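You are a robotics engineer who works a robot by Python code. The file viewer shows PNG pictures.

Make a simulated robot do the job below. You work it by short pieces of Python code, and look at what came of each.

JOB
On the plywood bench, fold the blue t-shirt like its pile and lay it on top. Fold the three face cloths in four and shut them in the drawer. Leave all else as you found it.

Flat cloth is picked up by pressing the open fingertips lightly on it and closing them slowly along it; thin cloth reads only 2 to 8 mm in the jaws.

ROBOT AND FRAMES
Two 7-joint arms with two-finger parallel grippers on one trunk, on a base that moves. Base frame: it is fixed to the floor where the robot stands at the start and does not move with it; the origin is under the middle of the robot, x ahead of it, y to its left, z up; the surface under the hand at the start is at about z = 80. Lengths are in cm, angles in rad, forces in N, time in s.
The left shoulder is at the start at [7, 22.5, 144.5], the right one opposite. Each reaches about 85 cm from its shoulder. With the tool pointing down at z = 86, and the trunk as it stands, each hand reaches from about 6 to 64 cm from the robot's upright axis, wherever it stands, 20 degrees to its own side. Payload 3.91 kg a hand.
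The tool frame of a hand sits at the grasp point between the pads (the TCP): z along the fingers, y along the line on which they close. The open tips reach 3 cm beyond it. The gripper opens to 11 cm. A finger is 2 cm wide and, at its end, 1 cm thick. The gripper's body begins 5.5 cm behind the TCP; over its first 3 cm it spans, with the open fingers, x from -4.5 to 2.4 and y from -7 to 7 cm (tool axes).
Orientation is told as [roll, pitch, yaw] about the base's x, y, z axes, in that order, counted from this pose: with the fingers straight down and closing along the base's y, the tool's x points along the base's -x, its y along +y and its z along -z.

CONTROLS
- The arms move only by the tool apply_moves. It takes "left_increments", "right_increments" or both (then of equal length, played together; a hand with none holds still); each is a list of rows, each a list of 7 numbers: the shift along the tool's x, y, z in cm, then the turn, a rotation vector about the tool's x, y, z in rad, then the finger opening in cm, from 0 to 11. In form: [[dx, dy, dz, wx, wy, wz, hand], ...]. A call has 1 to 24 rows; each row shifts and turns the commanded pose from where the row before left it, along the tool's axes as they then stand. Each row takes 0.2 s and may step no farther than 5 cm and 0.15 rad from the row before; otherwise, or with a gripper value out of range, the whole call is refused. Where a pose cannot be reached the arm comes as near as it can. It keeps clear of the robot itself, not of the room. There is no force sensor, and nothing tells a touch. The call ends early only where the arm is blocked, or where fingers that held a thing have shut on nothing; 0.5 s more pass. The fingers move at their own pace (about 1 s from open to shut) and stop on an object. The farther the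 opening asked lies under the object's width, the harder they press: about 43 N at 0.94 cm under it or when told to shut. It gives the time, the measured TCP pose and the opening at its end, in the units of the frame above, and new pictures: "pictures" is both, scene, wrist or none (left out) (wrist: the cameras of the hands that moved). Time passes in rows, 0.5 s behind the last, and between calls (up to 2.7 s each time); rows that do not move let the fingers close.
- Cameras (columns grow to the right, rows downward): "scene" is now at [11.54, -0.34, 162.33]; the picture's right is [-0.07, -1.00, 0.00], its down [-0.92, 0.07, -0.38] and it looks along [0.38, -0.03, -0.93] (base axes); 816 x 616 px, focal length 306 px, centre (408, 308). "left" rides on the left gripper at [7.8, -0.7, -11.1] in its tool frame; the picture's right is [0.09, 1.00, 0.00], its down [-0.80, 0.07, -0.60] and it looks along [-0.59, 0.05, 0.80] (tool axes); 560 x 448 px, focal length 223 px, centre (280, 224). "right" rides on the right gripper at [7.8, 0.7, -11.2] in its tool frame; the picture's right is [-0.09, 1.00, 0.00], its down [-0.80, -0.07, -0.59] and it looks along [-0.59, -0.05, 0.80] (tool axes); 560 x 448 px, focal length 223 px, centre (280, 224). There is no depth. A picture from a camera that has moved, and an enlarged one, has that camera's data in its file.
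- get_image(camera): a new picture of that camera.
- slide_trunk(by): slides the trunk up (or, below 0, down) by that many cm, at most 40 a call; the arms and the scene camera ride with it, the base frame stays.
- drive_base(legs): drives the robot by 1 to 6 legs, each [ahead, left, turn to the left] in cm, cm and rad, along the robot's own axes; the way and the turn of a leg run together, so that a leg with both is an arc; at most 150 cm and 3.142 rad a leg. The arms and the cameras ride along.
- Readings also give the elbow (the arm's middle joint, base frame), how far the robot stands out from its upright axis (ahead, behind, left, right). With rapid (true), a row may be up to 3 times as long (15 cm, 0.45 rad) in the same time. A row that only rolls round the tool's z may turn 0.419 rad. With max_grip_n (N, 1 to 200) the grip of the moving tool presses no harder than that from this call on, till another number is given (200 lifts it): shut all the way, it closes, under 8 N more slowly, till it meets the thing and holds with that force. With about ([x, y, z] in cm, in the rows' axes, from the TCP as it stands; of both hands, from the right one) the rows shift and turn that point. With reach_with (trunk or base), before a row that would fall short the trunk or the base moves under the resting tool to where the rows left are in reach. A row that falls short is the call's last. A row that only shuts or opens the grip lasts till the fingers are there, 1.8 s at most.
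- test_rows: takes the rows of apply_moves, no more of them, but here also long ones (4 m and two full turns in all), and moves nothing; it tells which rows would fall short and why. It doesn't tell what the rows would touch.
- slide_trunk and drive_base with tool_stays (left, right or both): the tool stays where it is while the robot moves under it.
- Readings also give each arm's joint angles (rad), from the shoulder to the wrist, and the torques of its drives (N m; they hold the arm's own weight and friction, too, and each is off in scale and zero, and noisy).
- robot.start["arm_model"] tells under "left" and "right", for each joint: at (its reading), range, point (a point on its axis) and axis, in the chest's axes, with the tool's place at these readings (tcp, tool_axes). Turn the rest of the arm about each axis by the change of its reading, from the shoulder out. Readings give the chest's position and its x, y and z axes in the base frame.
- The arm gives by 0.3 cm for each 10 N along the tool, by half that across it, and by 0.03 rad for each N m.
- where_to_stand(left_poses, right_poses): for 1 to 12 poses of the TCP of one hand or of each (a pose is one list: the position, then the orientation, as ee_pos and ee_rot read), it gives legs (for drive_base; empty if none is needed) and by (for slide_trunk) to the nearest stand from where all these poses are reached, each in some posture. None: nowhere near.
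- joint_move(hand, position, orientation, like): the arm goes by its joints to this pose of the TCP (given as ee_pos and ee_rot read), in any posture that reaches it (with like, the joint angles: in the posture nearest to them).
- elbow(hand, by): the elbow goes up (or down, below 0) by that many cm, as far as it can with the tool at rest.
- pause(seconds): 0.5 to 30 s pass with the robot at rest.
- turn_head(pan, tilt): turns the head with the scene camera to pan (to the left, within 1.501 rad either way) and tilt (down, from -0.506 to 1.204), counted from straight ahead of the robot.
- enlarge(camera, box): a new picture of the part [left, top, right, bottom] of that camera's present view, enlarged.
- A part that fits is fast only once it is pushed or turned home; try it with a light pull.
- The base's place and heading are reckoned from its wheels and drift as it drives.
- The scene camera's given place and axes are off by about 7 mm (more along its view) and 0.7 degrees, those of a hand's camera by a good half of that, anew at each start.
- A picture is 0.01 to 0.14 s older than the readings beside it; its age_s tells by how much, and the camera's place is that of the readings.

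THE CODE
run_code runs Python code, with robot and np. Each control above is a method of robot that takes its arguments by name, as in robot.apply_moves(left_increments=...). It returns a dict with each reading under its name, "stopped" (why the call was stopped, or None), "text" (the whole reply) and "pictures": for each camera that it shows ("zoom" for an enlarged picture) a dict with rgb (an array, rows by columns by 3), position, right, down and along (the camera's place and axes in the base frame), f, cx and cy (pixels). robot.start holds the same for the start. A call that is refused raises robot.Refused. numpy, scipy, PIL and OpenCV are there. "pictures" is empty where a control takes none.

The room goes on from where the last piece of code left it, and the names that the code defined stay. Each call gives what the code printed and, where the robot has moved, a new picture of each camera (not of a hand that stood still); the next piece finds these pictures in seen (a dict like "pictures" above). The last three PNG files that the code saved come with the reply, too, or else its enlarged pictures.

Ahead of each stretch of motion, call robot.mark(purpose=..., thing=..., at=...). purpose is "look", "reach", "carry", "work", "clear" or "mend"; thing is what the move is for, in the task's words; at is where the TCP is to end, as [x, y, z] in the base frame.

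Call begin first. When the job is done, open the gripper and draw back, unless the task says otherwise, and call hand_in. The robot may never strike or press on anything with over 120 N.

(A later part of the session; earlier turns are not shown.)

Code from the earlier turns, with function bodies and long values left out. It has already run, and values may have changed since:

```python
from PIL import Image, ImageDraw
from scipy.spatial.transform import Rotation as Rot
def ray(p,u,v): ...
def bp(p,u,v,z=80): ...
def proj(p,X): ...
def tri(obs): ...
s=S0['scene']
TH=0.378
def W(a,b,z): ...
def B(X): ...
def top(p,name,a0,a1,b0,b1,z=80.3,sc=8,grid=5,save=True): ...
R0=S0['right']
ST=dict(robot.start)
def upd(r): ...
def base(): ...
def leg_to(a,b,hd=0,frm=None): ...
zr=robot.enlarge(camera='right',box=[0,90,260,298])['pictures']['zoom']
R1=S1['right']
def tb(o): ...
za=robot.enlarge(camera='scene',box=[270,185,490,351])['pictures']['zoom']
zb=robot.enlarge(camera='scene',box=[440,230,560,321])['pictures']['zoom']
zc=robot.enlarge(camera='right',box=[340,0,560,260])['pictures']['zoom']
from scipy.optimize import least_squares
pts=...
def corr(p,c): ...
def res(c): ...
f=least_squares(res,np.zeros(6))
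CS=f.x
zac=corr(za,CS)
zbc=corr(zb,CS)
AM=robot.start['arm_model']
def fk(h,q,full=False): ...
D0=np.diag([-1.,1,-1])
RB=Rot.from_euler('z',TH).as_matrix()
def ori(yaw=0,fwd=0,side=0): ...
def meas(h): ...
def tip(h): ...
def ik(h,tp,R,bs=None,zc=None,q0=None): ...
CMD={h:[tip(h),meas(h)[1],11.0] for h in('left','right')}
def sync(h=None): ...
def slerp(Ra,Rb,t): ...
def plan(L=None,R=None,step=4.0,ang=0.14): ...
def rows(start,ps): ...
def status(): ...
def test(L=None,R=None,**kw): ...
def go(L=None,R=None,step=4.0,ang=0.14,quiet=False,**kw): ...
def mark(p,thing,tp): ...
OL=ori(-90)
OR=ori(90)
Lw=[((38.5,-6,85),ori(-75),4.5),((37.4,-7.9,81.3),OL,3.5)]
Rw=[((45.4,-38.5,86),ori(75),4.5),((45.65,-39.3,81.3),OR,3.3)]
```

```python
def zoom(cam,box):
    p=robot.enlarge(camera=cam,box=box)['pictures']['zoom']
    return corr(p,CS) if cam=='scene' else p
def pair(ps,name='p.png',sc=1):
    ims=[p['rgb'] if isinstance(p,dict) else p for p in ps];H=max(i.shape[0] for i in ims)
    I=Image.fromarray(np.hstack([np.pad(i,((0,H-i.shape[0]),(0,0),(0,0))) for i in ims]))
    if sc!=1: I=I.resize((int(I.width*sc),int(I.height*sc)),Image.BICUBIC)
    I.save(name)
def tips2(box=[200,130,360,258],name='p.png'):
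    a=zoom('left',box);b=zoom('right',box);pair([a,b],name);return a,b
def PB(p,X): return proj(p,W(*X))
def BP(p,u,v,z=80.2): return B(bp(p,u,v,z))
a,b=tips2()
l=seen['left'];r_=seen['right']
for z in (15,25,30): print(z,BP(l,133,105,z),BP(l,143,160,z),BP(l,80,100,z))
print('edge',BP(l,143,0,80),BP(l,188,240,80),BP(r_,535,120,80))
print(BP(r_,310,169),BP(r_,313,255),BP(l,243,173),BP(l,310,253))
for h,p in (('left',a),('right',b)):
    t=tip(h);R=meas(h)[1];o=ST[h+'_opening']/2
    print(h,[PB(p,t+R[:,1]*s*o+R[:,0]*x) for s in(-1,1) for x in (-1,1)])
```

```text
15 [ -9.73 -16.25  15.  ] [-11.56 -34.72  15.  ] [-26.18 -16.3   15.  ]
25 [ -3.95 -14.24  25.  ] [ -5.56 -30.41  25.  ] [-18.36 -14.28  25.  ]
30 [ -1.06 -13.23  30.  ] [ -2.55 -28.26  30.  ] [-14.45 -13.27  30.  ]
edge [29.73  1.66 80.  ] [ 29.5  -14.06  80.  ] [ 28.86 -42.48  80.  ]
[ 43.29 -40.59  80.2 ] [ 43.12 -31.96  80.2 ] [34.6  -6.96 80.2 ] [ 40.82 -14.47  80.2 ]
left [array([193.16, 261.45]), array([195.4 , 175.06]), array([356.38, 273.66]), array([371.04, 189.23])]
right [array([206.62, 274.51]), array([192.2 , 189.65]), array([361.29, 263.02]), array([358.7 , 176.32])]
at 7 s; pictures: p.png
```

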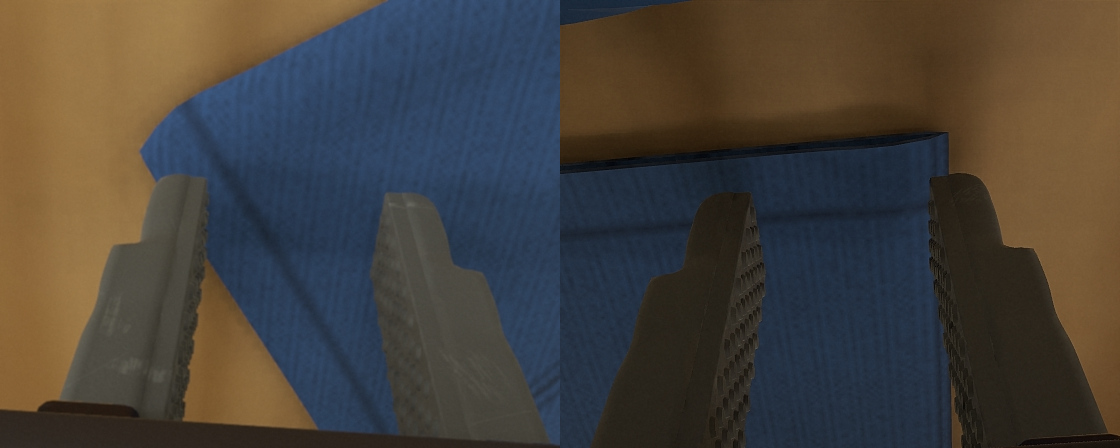

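```python
print('foot',BP(s,546,307,3),BP(s,549,288,5))
mark('reach','blue t-shirt',(38,-7.4,80))
go([((38.0,-7.4,80.6),None,None),((38.0,-7.4,80.05),None,None,2)],[((45.75,-39.3,80.6),None,None),((45.75,-39.3,80.05),None,None,2)])
a,b=tips2()
```

```text
foot [  36.23 -103.49    3.  ] [  44.88 -110.71    5.  ]
left tip [37.99 -7.36 80.22] err [-0.01  0.04  0.17] rot err 0.003 open 3.5 q [-0.07  0.22 -0.35  1.41 -0.55 -1.22 -0.67] tq [ 6.43  0.12  1.28  7.32 -0.04  0.28 -0.17]
right tip [ 45.71 -39.26  80.25] err [-0.04  0.04  0.2 ] rot err 0.007 open 3.3 q [ 0.22  0.23 -0.39  1.11 -0.73 -1.13 -0.54] tq [ 6.94  0.93  0.91  6.02  0.11  0.13 -0.09]
base [  0.93 -22.07  -0.01] chest z 144.54 t 7.4
at 7 s; pictures: scene, right, left, p.png
```

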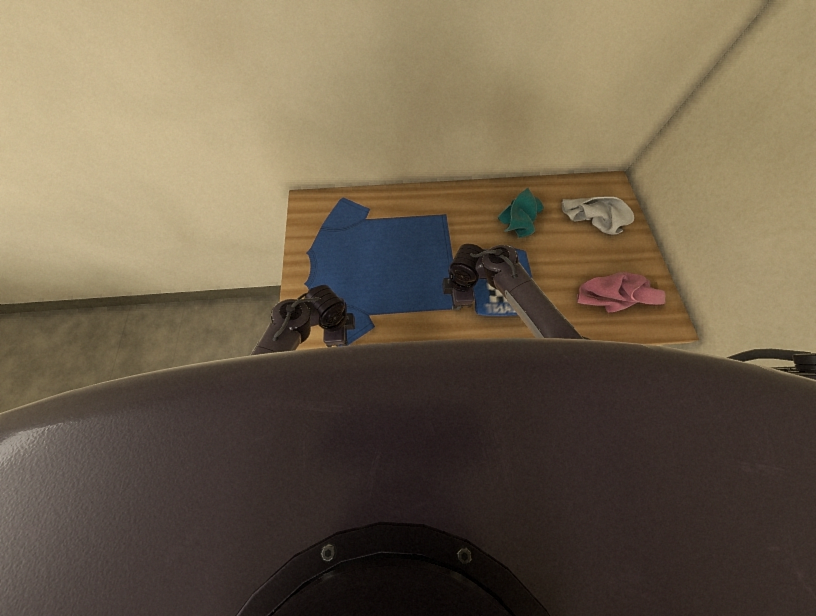

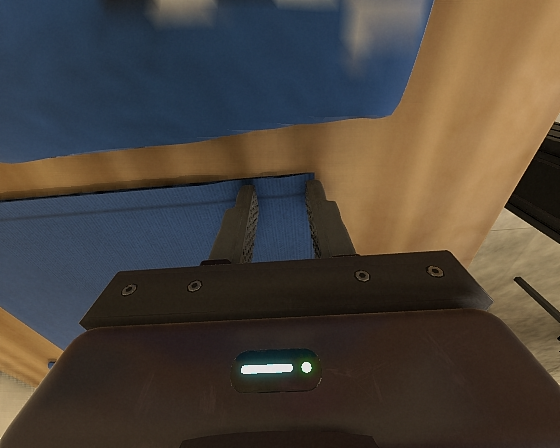

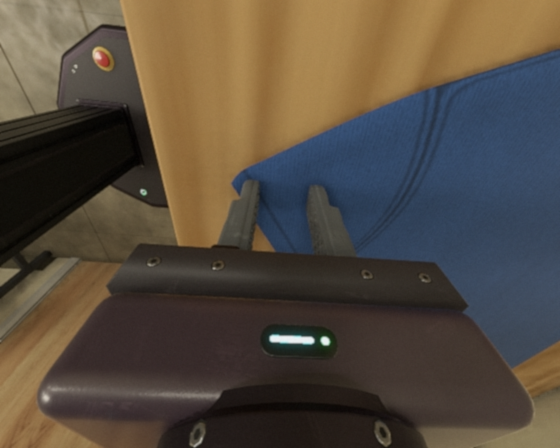

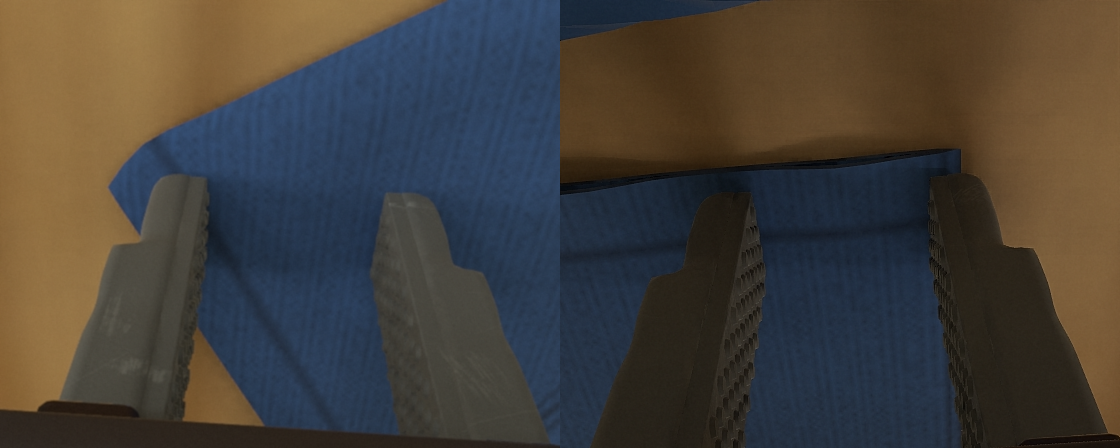

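```python
mark('work','blue t-shirt',(38,-7.4,80))
go([(None,None,1.3,4),(None,None,0,2),(None,None,0,1)],[(None,None,1.3,4),(None,None,0,2),(None,None,0,1)])
a,b=tips2()
```

```text
left tip [38.01 -7.33 80.22] err [0.01 0.07 0.17] rot err 0.006 open 0.31 q [-0.07  0.22 -0.36  1.42 -0.54 -1.22 -0.67] tq [ 5.72  0.18  1.02  6.97 -0.11  0.07 -0.09]
right tip [ 45.78 -39.26  80.25] err [0.03 0.04 0.2 ] rot err 0.005 open 0.34 q [ 0.23  0.23 -0.39  1.11 -0.74 -1.13 -0.54] tq [ 7.07  0.75  1.26  5.62  0.15 -0.01 -0.07]
base [  0.93 -22.07  -0.01] chest z 144.52 t 20.3
at 20 s; pictures: scene, right, left, p.png
```

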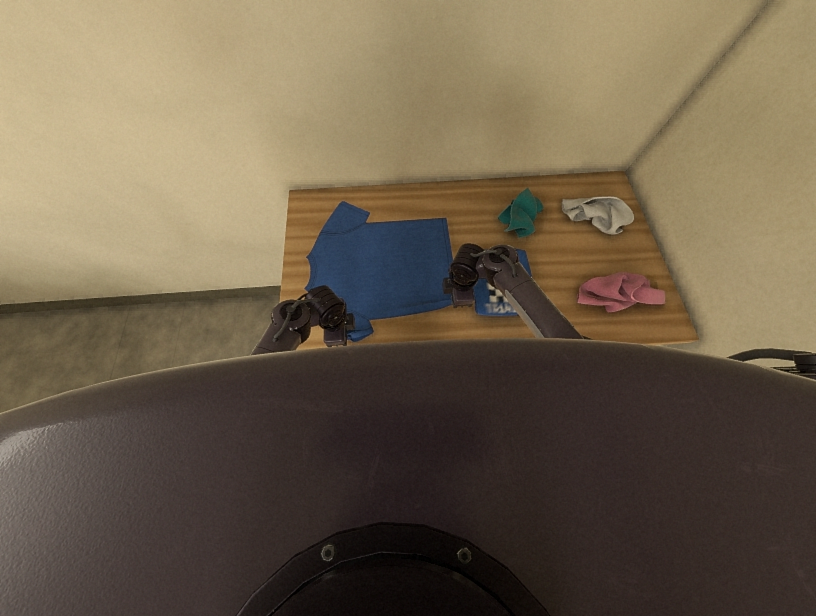

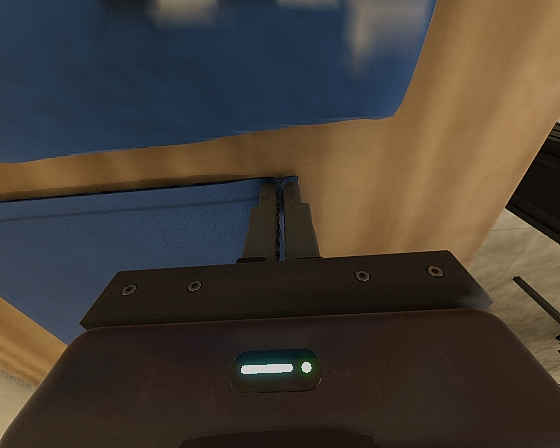

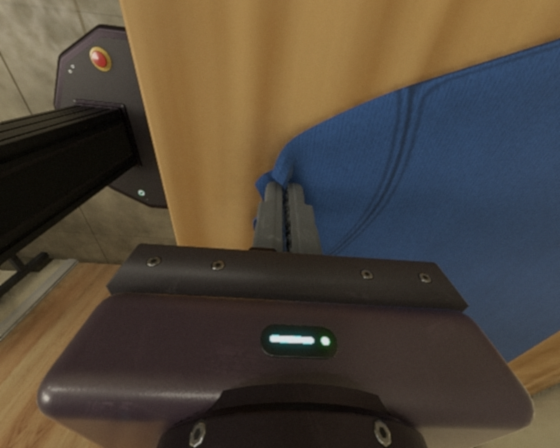

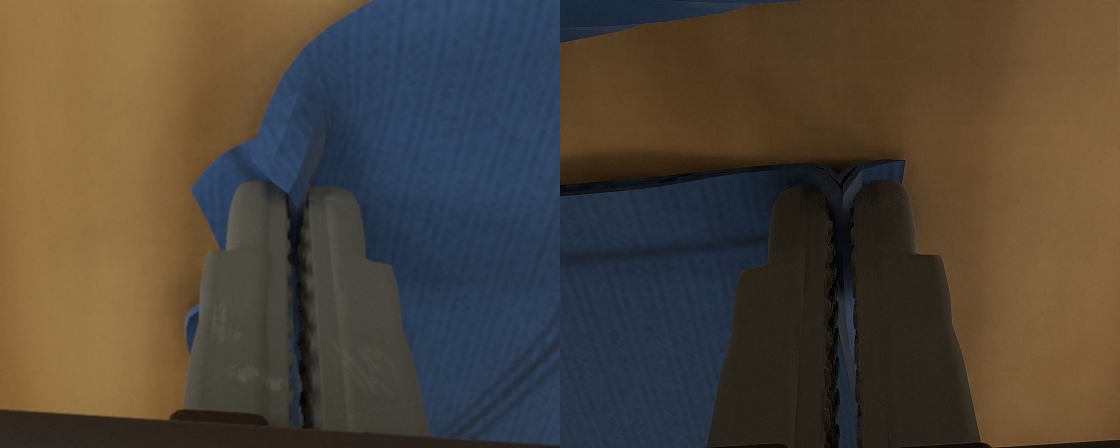

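```python
def stop_(box=[250,150,560,384],rng=(28,95,-68,15),name='t.png',z=80.3,sc=12):
    p=zoom('scene',box);top(p,name,*rng,z=z,sc=sc);return p
p=stop_()
```

```text
at 20 s; pictures: t.png
```

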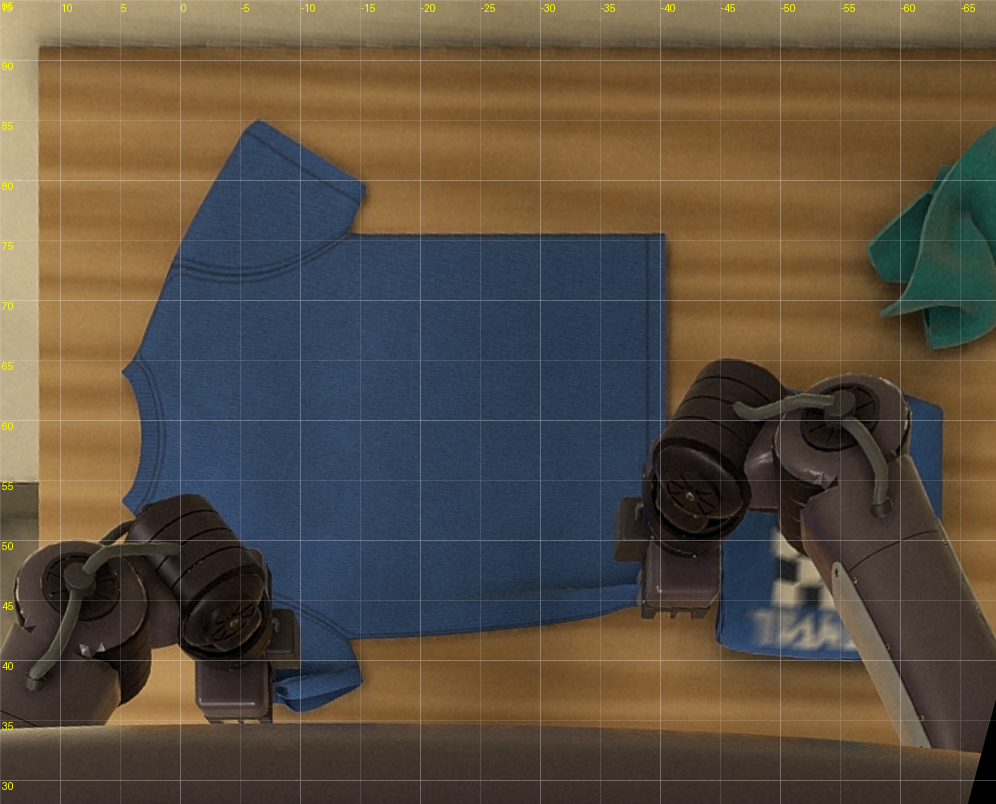

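```python
def arc(p0,p1,h,t):
    p0=np.array(p0,float);p1=np.array(p1,float);s=(1-np.cos(np.pi*t))/2
    return p0*(1-s)+p1*s+np.array([0,0,h*np.sin(np.pi*t)])
L0_,L1_=(38,-7.4,80.2),(60.3,-7.4,81.3)
R0_,R1_=(45.75,-39.3,80.2),(52.6,-39.3,81.3)
mark('work','blue t-shirt',L1_)
ts=np.linspace(0,0.5,7)[1:]
go([(arc(L0_,L1_,9.3,t),None,None) for t in ts],[(arc(R0_,R1_,3.6,t),None,None) for t in ts])
for h,tp,o in (('left',(81.3,-7.4,80),OL),('right',(71.5,-39.3,80),OR),('left',(49,-7.4,90),OL),('right',(49,-39.3,84),OR)):
    print(ik(h,tp,o,bs=(15,-25,0),zc=127))
```

```text
left tip [49.05 -7.38 90.07] err [-0.1   0.02  0.02] rot err 0.004 open 0.31 q [ 0.17  0.02 -0.09  1.37 -0.72 -1.52 -0.75] tq [11.4  -1.12 -0.22  8.66  0.02  0.29 -0.12]
right tip [ 49.05 -39.21  84.48] err [-0.12  0.09  0.13] rot err 0.005 open 0.34 q [ 0.29  0.18 -0.27  1.12 -0.87 -1.25 -0.51] tq [ 9.17  0.9   1.17  7.    0.28  0.19 -0.11]
base [  0.93 -22.07  -0.01] chest z 144.53 t 22.1
(array([ 0.91, -0.  , -0.1 ,  0.48, -0.41, -1.38, -1.1 ]), 0.0061748217064867775)
(array([ 0.51, -0.06,  0.02,  1.1 , -0.93, -1.65, -0.63]), 0.0010568115098446246)
(array([-0.31,  0.05, -0.17,  2.31, -0.  , -1.96, -1.39]), 1.6214210469316235)
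(array([-0.3 , -0.24,  0.01,  2.12, -0.77, -1.91, -0.91]), 0.002113135104039594)
at 22 s; pictures: scene, right, left
```

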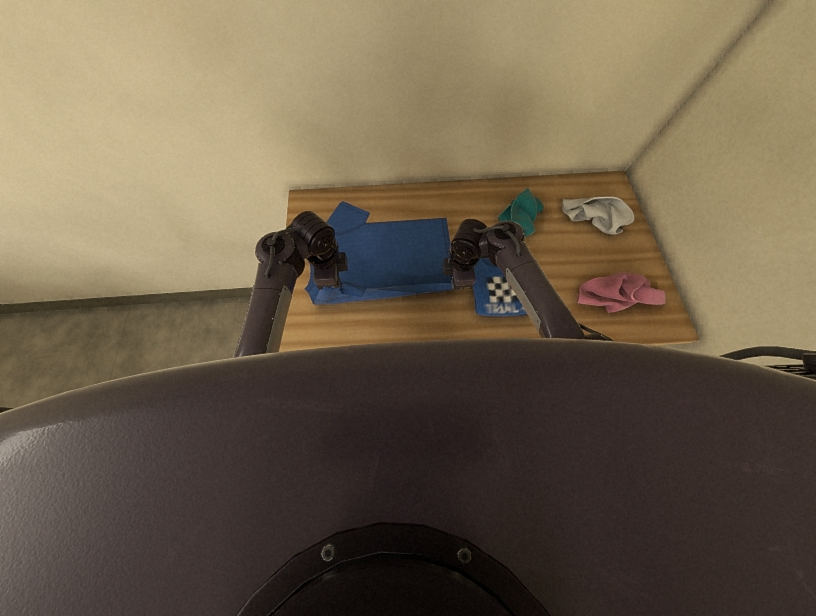

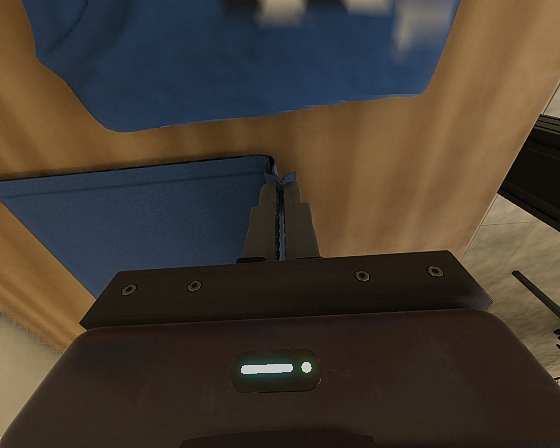

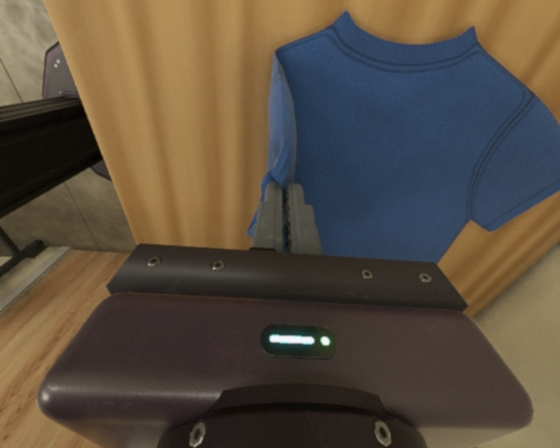

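```python
mark('work','blue t-shirt',L1_)
r=upd(robot.drive_base(legs=[leg_to(11,-24)],tool_stays='both'));status()
sync()
ts=np.linspace(0.5,1,7)[1:]
go([(arc(L0_,L1_,9.3,t),OL,None) for t in ts],[(arc(R0_,R1_,3.6,t),OR,None) for t in ts])
p=stop_(box=[250,170,560,404])
a,b=tips2(box=[160,90,400,282])
```

```text
left tip [49.14 -7.51 90.02] err [-0.01 -0.11 -0.03] rot err 0.004 open 0.31 q [-0.15  0.02 -0.03  1.71 -0.81 -1.55 -0.73] tq [ 7.13 -1.31 -0.29  8.98 -0.07  0.08 -0.12]
right tip [ 49.08 -39.46  84.37] err [-0.1  -0.16  0.02] rot err 0.007 open 0.34 q [-0.02  0.23 -0.28  1.49 -0.92 -1.29 -0.38] tq [ 5.87  0.36  1.29  7.21  0.15 -0.03 -0.09]
base [ 11.14 -24.17  -0.01] chest z 144.53 t 25.4
left tip [60.22 -7.37 81.38] err [-0.08  0.03  0.08] rot err 0.004 open 0.31 q [ 0.3   0.12 -0.28  1.   -0.57 -1.21 -0.8 ] tq [12.39 -0.19  1.32  8.32 -0.07  0.1  -0.06]
right tip [ 52.59 -39.32  81.37] err [-0.01 -0.02  0.07] rot err 0.005 open 0.34 q [ 0.12  0.25 -0.39  1.28 -0.79 -1.18 -0.45] tq [ 6.35  0.55  1.54  7.04  0.16 -0.03 -0.06]
base [ 11.14 -24.17  -0.01] chest z 144.53 t 27.7
at 28 s; pictures: scene, right, left, t.png, p.png
```

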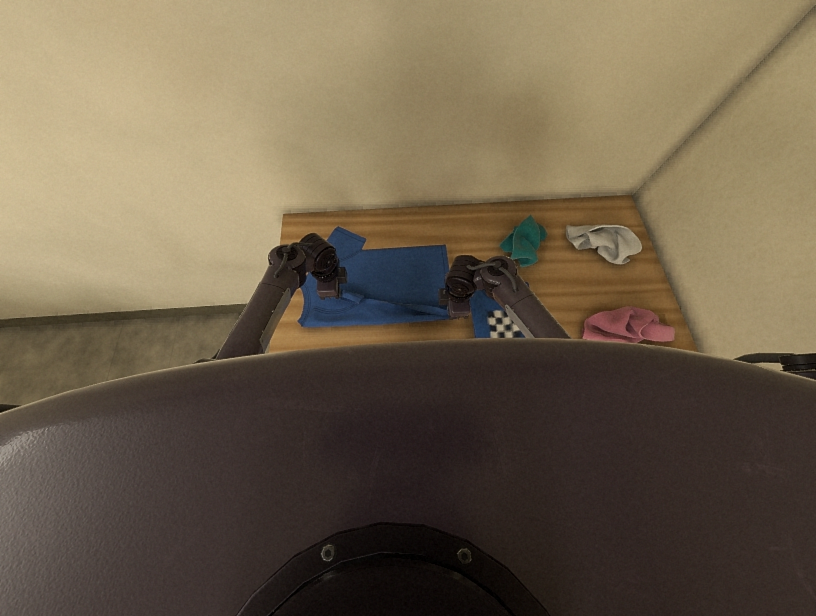

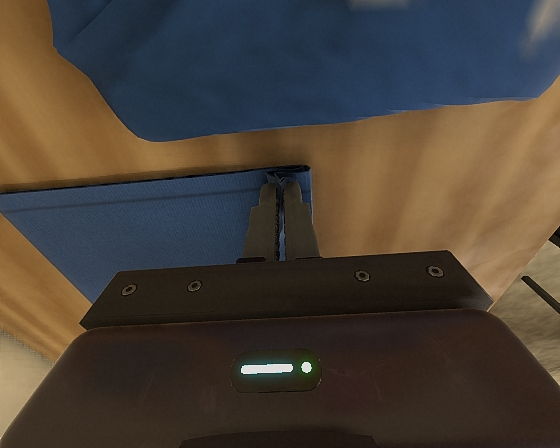

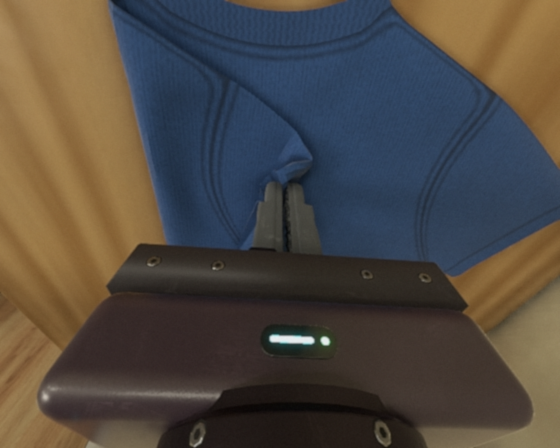

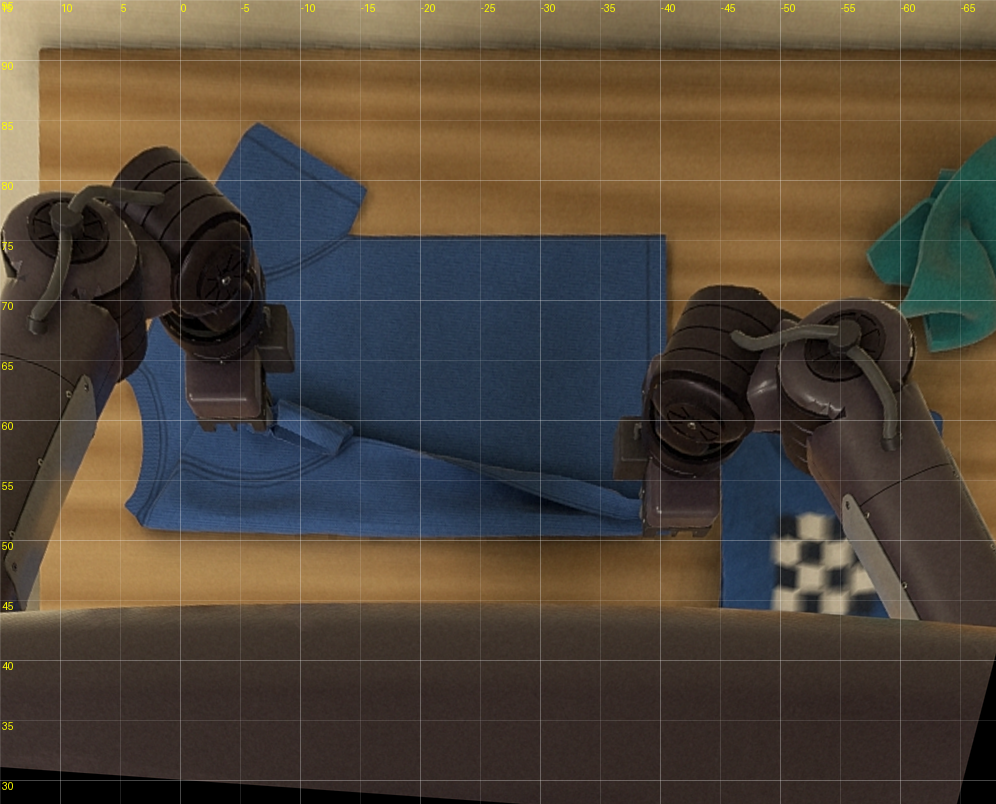

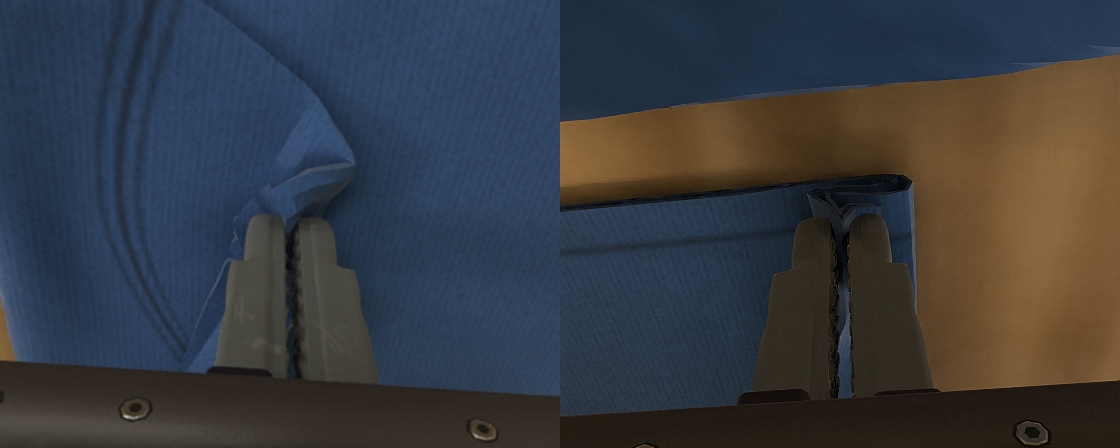

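```python
l=seen['left'];r_=seen['right']
print(BP(l,110,10,80.5),BP(l,140,135,80.5),BP(l,166,245,80.5),'neck',BP(l,391,5,80.3),'far sh',BP(l,502,97,80.3),'under',BP(l,457,275))
print(BP(b,352,180,80.5),BP(b,356,300,80.5),BP(r_,0,212))
```

```text
[50.99  1.62 80.5 ] [50.81 -4.32 80.5 ] [ 50.49 -13.95  80.5 ] neck [64.75  3.11 80.3 ] far sh [72.9  -0.11 80.3 ] under [ 79.33 -15.64  80.2 ]
[ 50.26 -40.87  80.5 ] [ 50.13 -36.42  80.5 ] [ 75.74 -38.99  80.2 ]
at 28 s; pictures: none, as the robot has not moved
```

```python
mark('work','blue t-shirt',(58.3,-7.4,81.3))
go([((58.6,-7.4,84),None,None,2),((57.3,-7.4,83),None,None),((58.2,-7.4,81.3),None,None,2)],
   [((52.0,-39.3,82.2),None,None,2),((51.7,-39.3,82),None,None),((52.1,-39.3,81.3),None,None,2)],quiet=True)
mark('clear','blue t-shirt',(66,-7.4,84))
go([(None,None,2.0),((63.5,-7.4,81.3),None,2.6,4),((66,-7.4,84),None,3.5,2)],
   [(None,None,2.0),((57.4,-39.3,81.3),None,2.6,4),((61,-39.3,84),None,3.3,2)])
p=stop_(box=[250,170,560,404])
```

```text
left tip [65.89 -7.46 84.06] err [-0.11 -0.06  0.06] rot err 0.002 open 3.47 q [ 0.49  0.08 -0.26  0.81 -0.58 -1.21 -0.83] tq [16.11 -0.26  0.76  8.27  0.02  0.32 -0.2 ]
right tip [ 60.98 -39.32  84.05] err [-0.02 -0.02  0.05] rot err 0.006 open 3.37 q [ 0.36  0.16 -0.34  1.02 -0.83 -1.21 -0.51] tq [ 9.62  0.46  1.21  6.88  0.26  0.24 -0.09]
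base [ 11.14 -24.17  -0.01] chest z 144.53 t 32.1
at 32 s; pictures: scene, right, left, t.png
```

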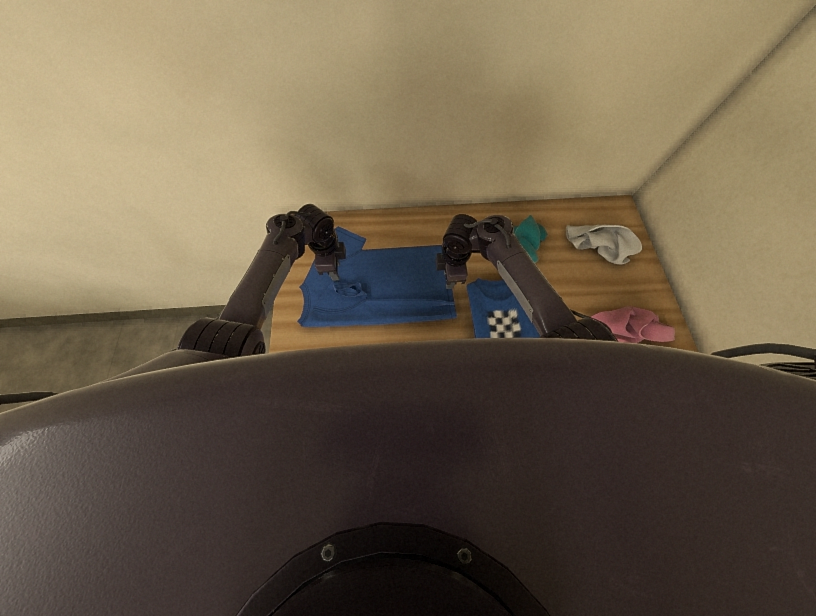

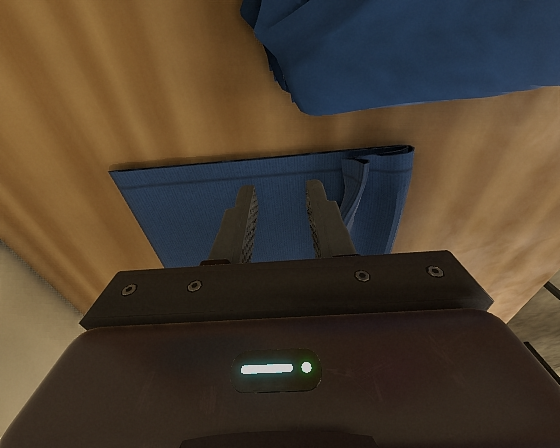

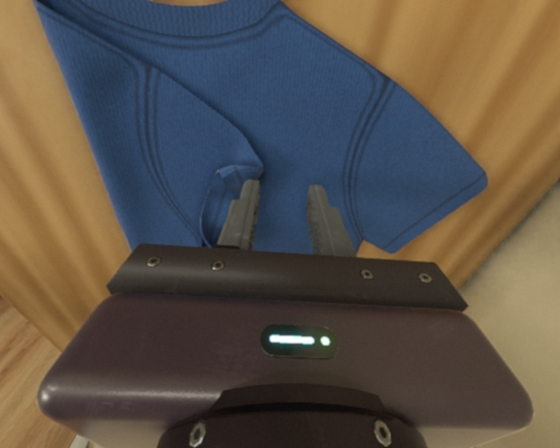

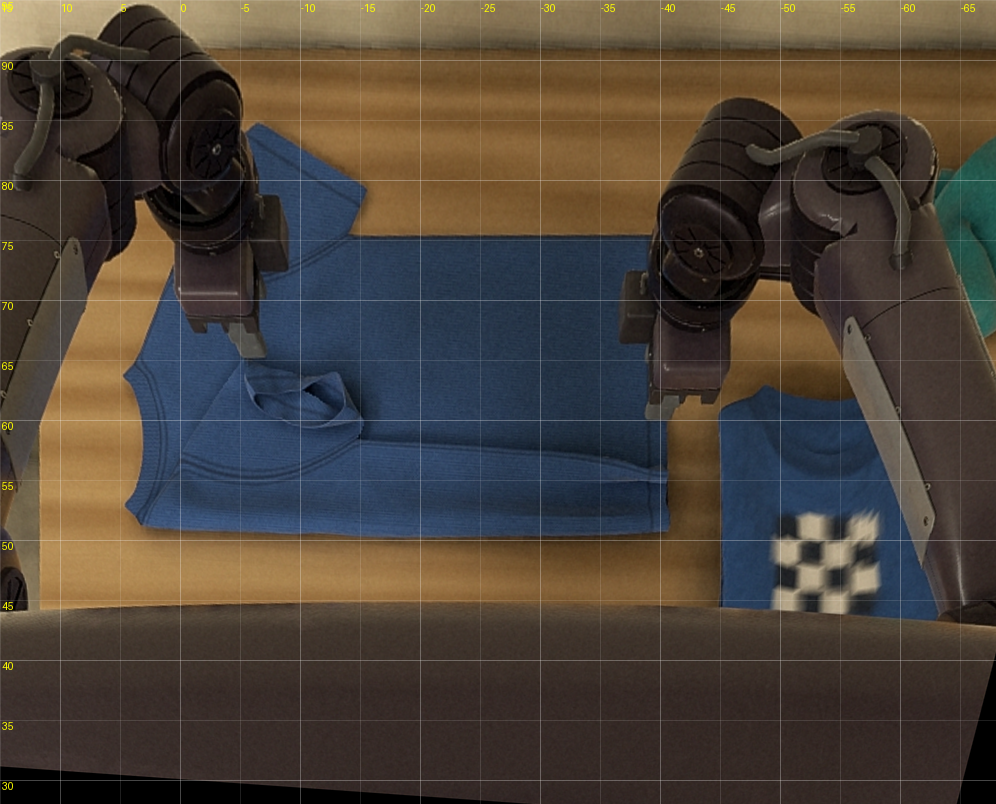

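```python
a=zoom('left',[150,120,330,264]);b=zoom('right',[290,120,450,248]);pair([a,b])
c=zoom('scene',[320,265,390,318]);Image.fromarray(c['rgb']).save('c.png')
```

```text
at 32 s; pictures: p.png, c.png
```

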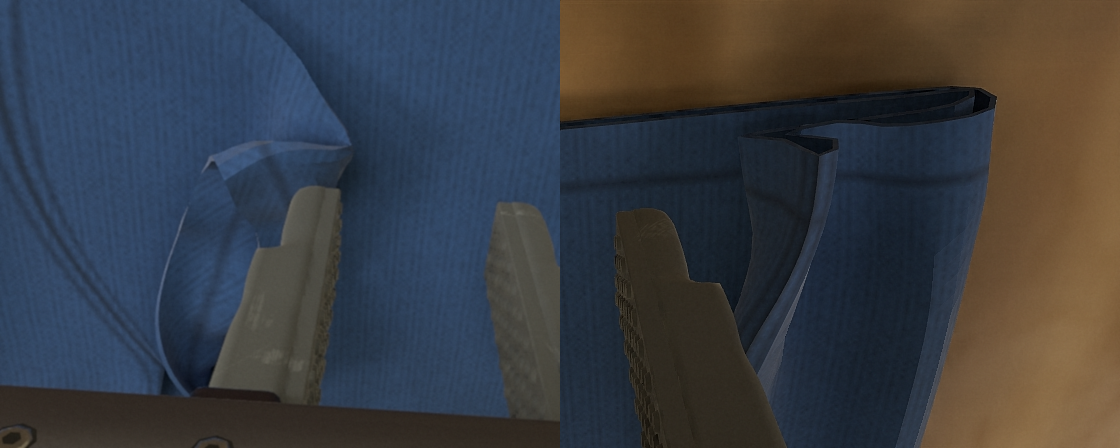

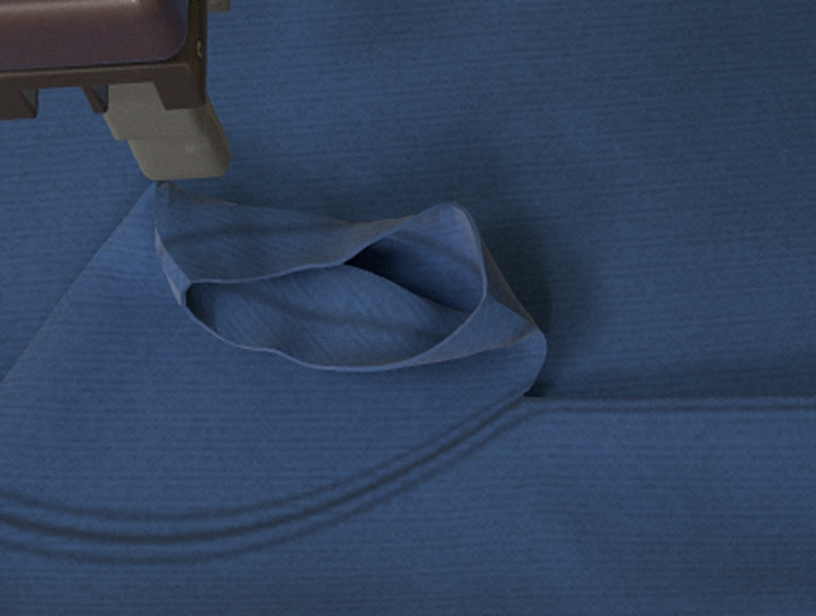

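```python
mark('mend','blue t-shirt',(69,-8,83))
go([((58,-7.8,84),None,None),((54.8,-7.8,82.5),None,None),((55,-7.8,80.65),None,None,2),((69.0,-7.8,80.65),None,None,8),((70,-7.6,83.5),None,None,2)],
   [((53,-39.2,84),None,None),((49.0,-39.2,82.5),None,None),((49.3,-39.2,80.6),None,None,2),((61,-39.2,80.6),None,None,8),((64,-39.3,83.5),None,None,2)])
p=stop_(box=[250,170,560,404])
```

```text
left tip [69.74 -7.51 83.6 ] err [-0.26  0.09  0.1 ] rot err 0.004 open 3.47 q [ 0.66  0.   -0.23  0.51 -0.33 -1.14 -1.09] tq [18.33 -0.91  0.39  8.   -0.03  0.37 -0.15]
right tip [ 63.9  -39.3   83.56] err [-0.1   0.    0.06] rot err 0.006 open 3.37 q [ 0.48  0.14 -0.39  0.85 -0.78 -1.14 -0.55] tq [10.57  0.23  1.51  6.87  0.22  0.1  -0.11]
base [ 11.14 -24.17  -0.01] chest z 144.46 t 36.8
at 37 s; pictures: scene, right, left, t.png
```

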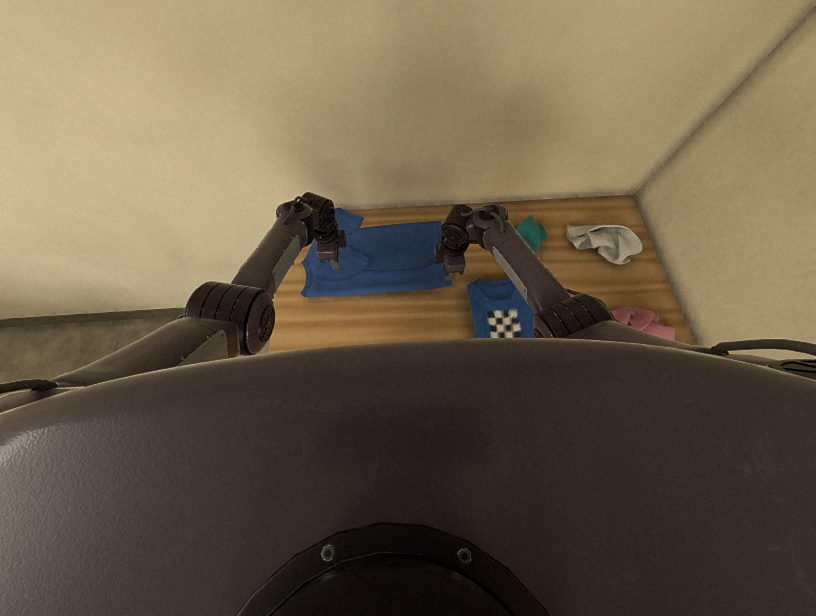

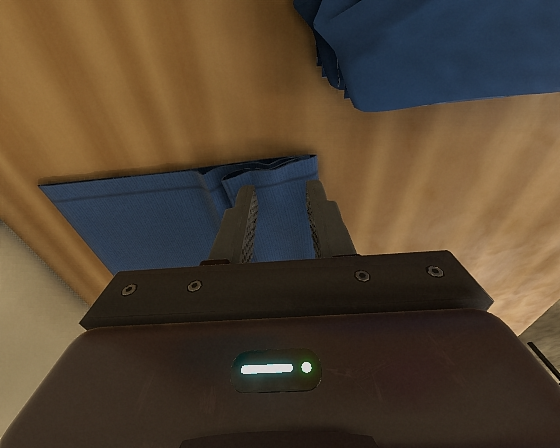

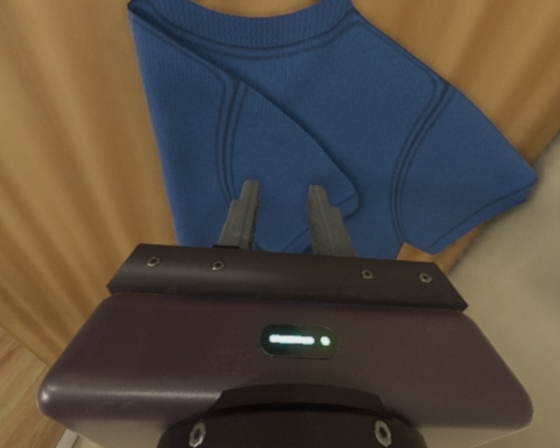

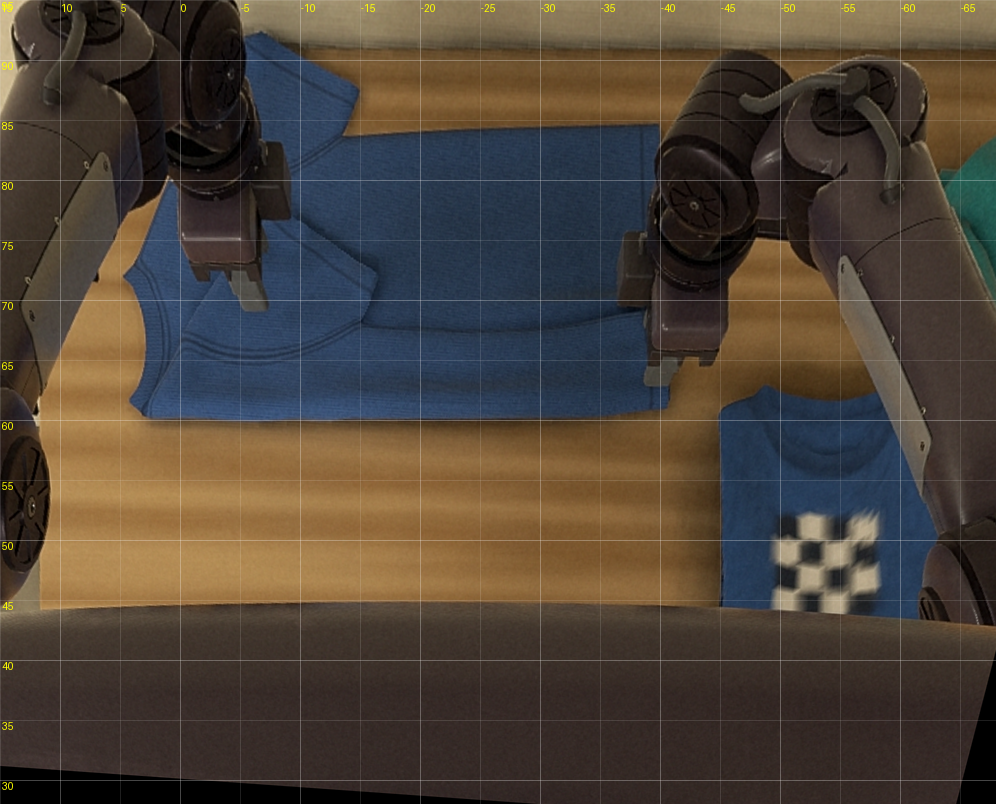

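```python
mark('mend','blue t-shirt',(46,-4,80.4))
upd(robot.slide_trunk(by=-11,tool_stays='both'));sync()
go([((63.3,-4,82),OL,None),((63.2,-4,80.35),None,None,2)],[((63.9,-35,82),OR,None),((63.8,-35,80.35),None,None,2)])
go([((46.0,-4,80.35),None,None,9)],[((45.7,-35,80.35),None,None,9)])
p=stop_(box=[230,170,560,419])
```

```text
left tip [63.14 -3.96 80.48] err [-0.06  0.04  0.13] rot err 0.003 open 3.47 q [ 0.28  0.02  0.02  1.28 -0.6  -1.55 -1.  ] tq [11.59  0.06 -0.76  7.34 -0.03  0.15 -0.16]
right tip [ 63.81 -35.    80.47] err [ 0.01 -0.    0.12] rot err 0.008 open 3.33 q [ 0.44  0.02 -0.21  1.08 -0.99 -1.45 -0.39] tq [ 9.26 -0.58  0.55  5.58  0.1  -0.17 -0.14]
base [ 11.14 -24.17  -0.01] chest z 133.53 t 40.3
left tip [45.97 -3.99 80.44] err [-0.03  0.01  0.09] rot err 0.006 open 3.47 q [-0.29 -0.02  0.08  1.87 -0.72 -1.57 -0.94] tq [ 3.63 -0.49 -0.41  7.69 -0.2  -0.19 -0.16]
right tip [ 45.73 -34.88  80.46] err [0.03 0.12 0.11] rot err 0.008 open 3.33 q [-0.15 -0.02 -0.13  1.74 -1.19 -1.62 -0.25] tq [ 3.78 -1.57 -0.57  5.6   0.12  0.03 -0.15]
base [ 11.14 -24.17  -0.01] chest z 133.52 t 42.6
at 43 s; pictures: scene, right, left, t.png
```

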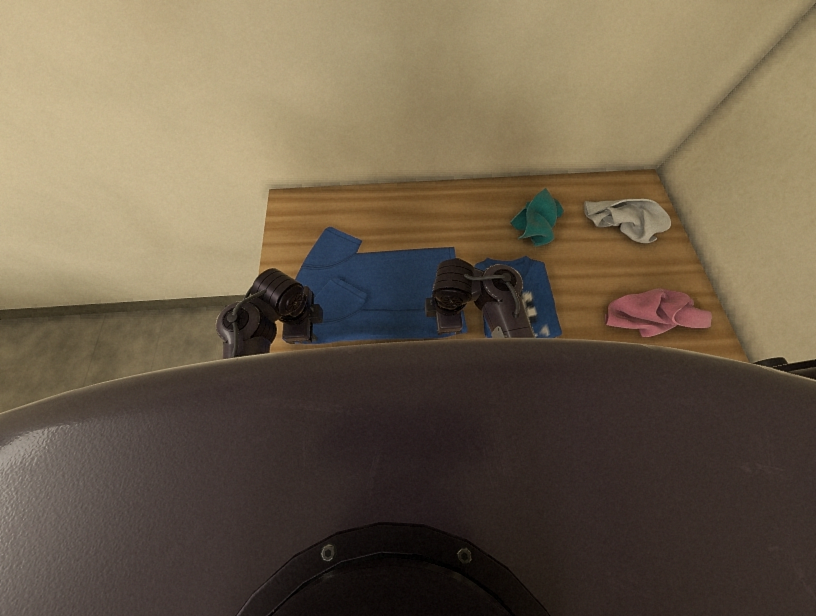

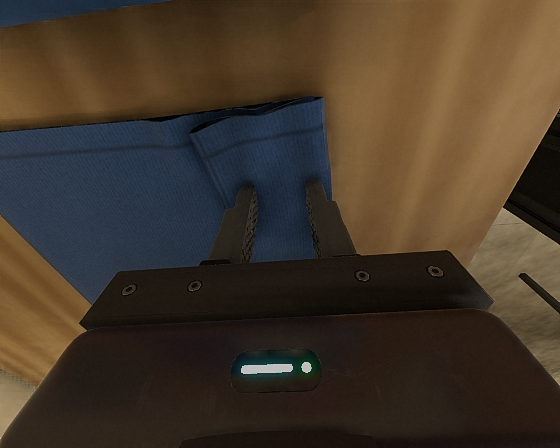

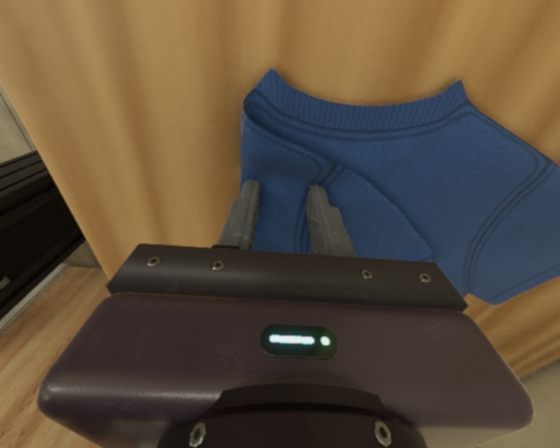

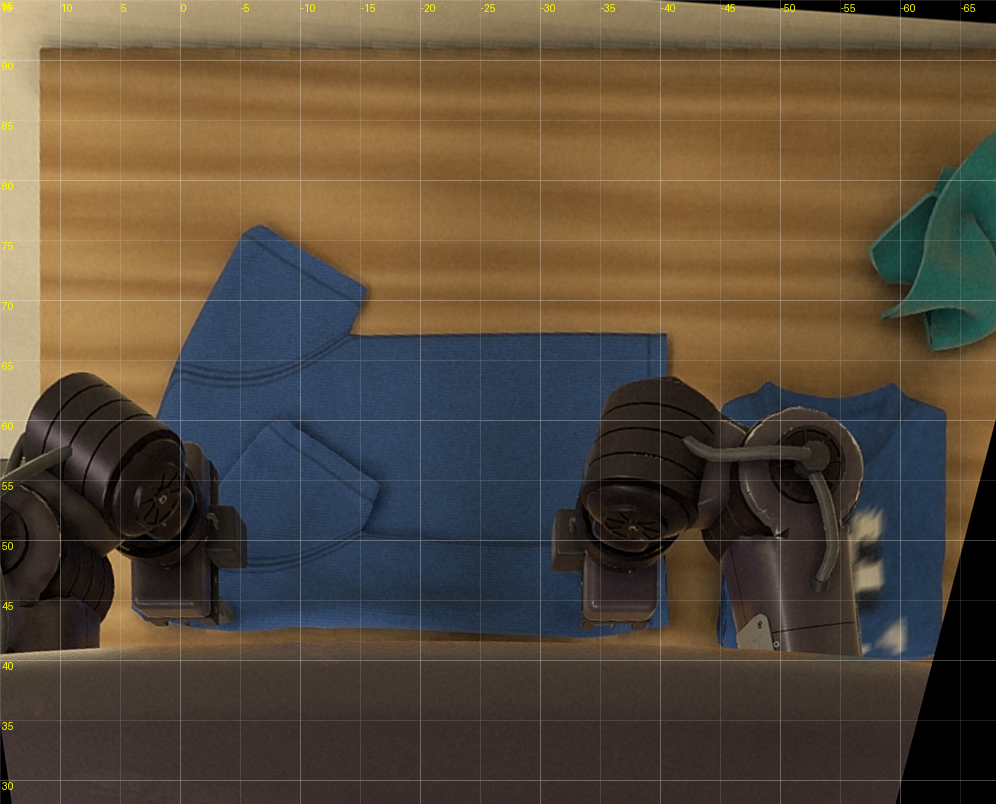

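```python
mark('reach','blue t-shirt',(73.6,-7.3,80))
go([((46.3,-4,82.5),None,None),((52,-5,84),None,3),((71,-7.2,83.5),None,2.8),((73.6,-7.3,81.3),None,None),((73.6,-7.3,80.05),None,None,2)],
   [((46,-35,82.5),None,None),((50,-36,84),None,3),((63.5,-39,83.5),None,2.8),((65.2,-39.3,81.3),None,None),((65.2,-39.3,80.05),None,None,2)])
a,b=tips2()
```

```text
left tip [73.65 -7.28 80.22] err [0.05 0.02 0.17] rot err 0.005 open 2.86 q [ 0.74  0.   -0.14  0.59 -0.42 -1.31 -1.06] tq [17.29 -1.33 -0.15  6.85  0.13  0.73 -0.14]
right tip [ 65.12 -39.38  80.25] err [-0.08 -0.08  0.2 ] rot err 0.007 open 2.75 q [ 0.36 -0.   -0.1   1.17 -0.52 -1.51 -0.95] tq [ 9.05 -0.29 -0.16  6.47  0.27  0.03 -0.13]
base [ 11.14 -24.17  -0.  ] chest z 133.56 t 45.9
at 46 s; pictures: scene, right, left, p.png
```

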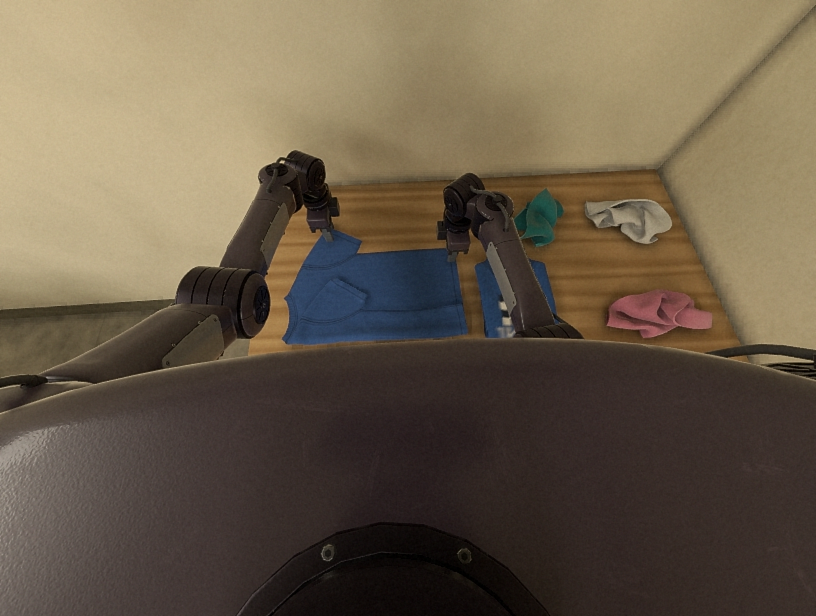

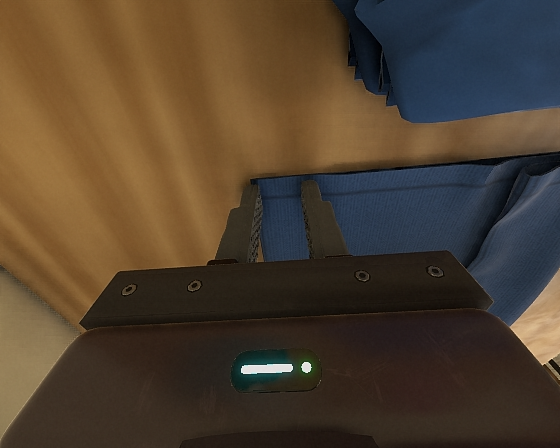

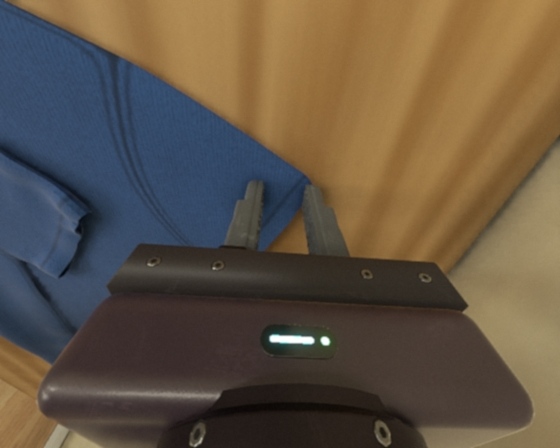

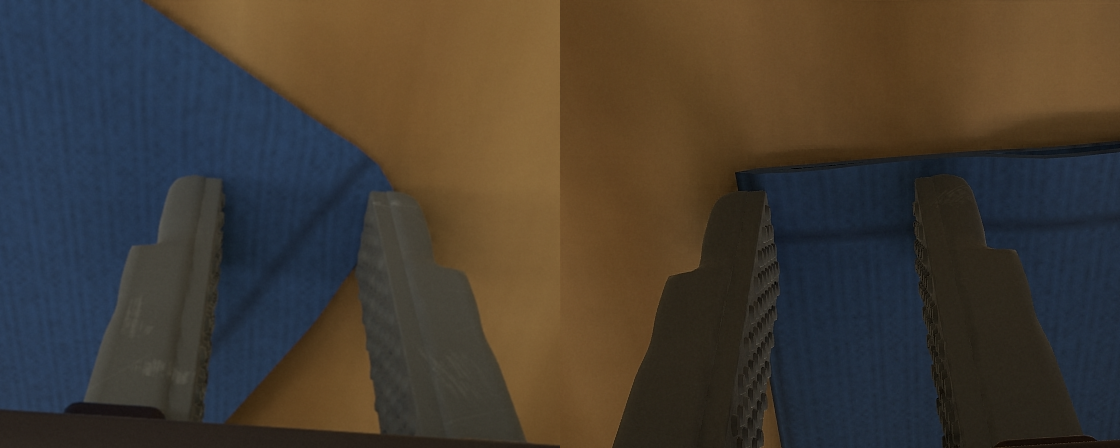

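```python
mark('work','blue t-shirt',(73.6,-7.3,80))
PIN=[(None,None,1.3,2),(None,None,0,1)]
go(PIN,PIN)
a,b=tips2()
p=stop_(box=[230,170,560,419])
```

```text
left tip [73.69 -7.27 80.23] err [0.09 0.03 0.18] rot err 0.005 open 0.17 q [ 0.74  0.   -0.15  0.6  -0.42 -1.31 -1.06] tq [16.03 -0.83  0.29  6.94 -0.16  0.2  -0.08]
right tip [ 65.21 -39.36  80.25] err [ 0.01 -0.06  0.2 ] rot err 0.011 open 0.0 q [ 0.36 -0.   -0.1   1.16 -0.52 -1.51 -0.95] tq [ 8.7  -0.27  0.18  6.72  0.2   0.21 -0.07]
base [ 11.14 -24.17  -0.01] chest z 133.53 t 52.4
at 53 s; pictures: scene, right, left, p.png, t.png
```

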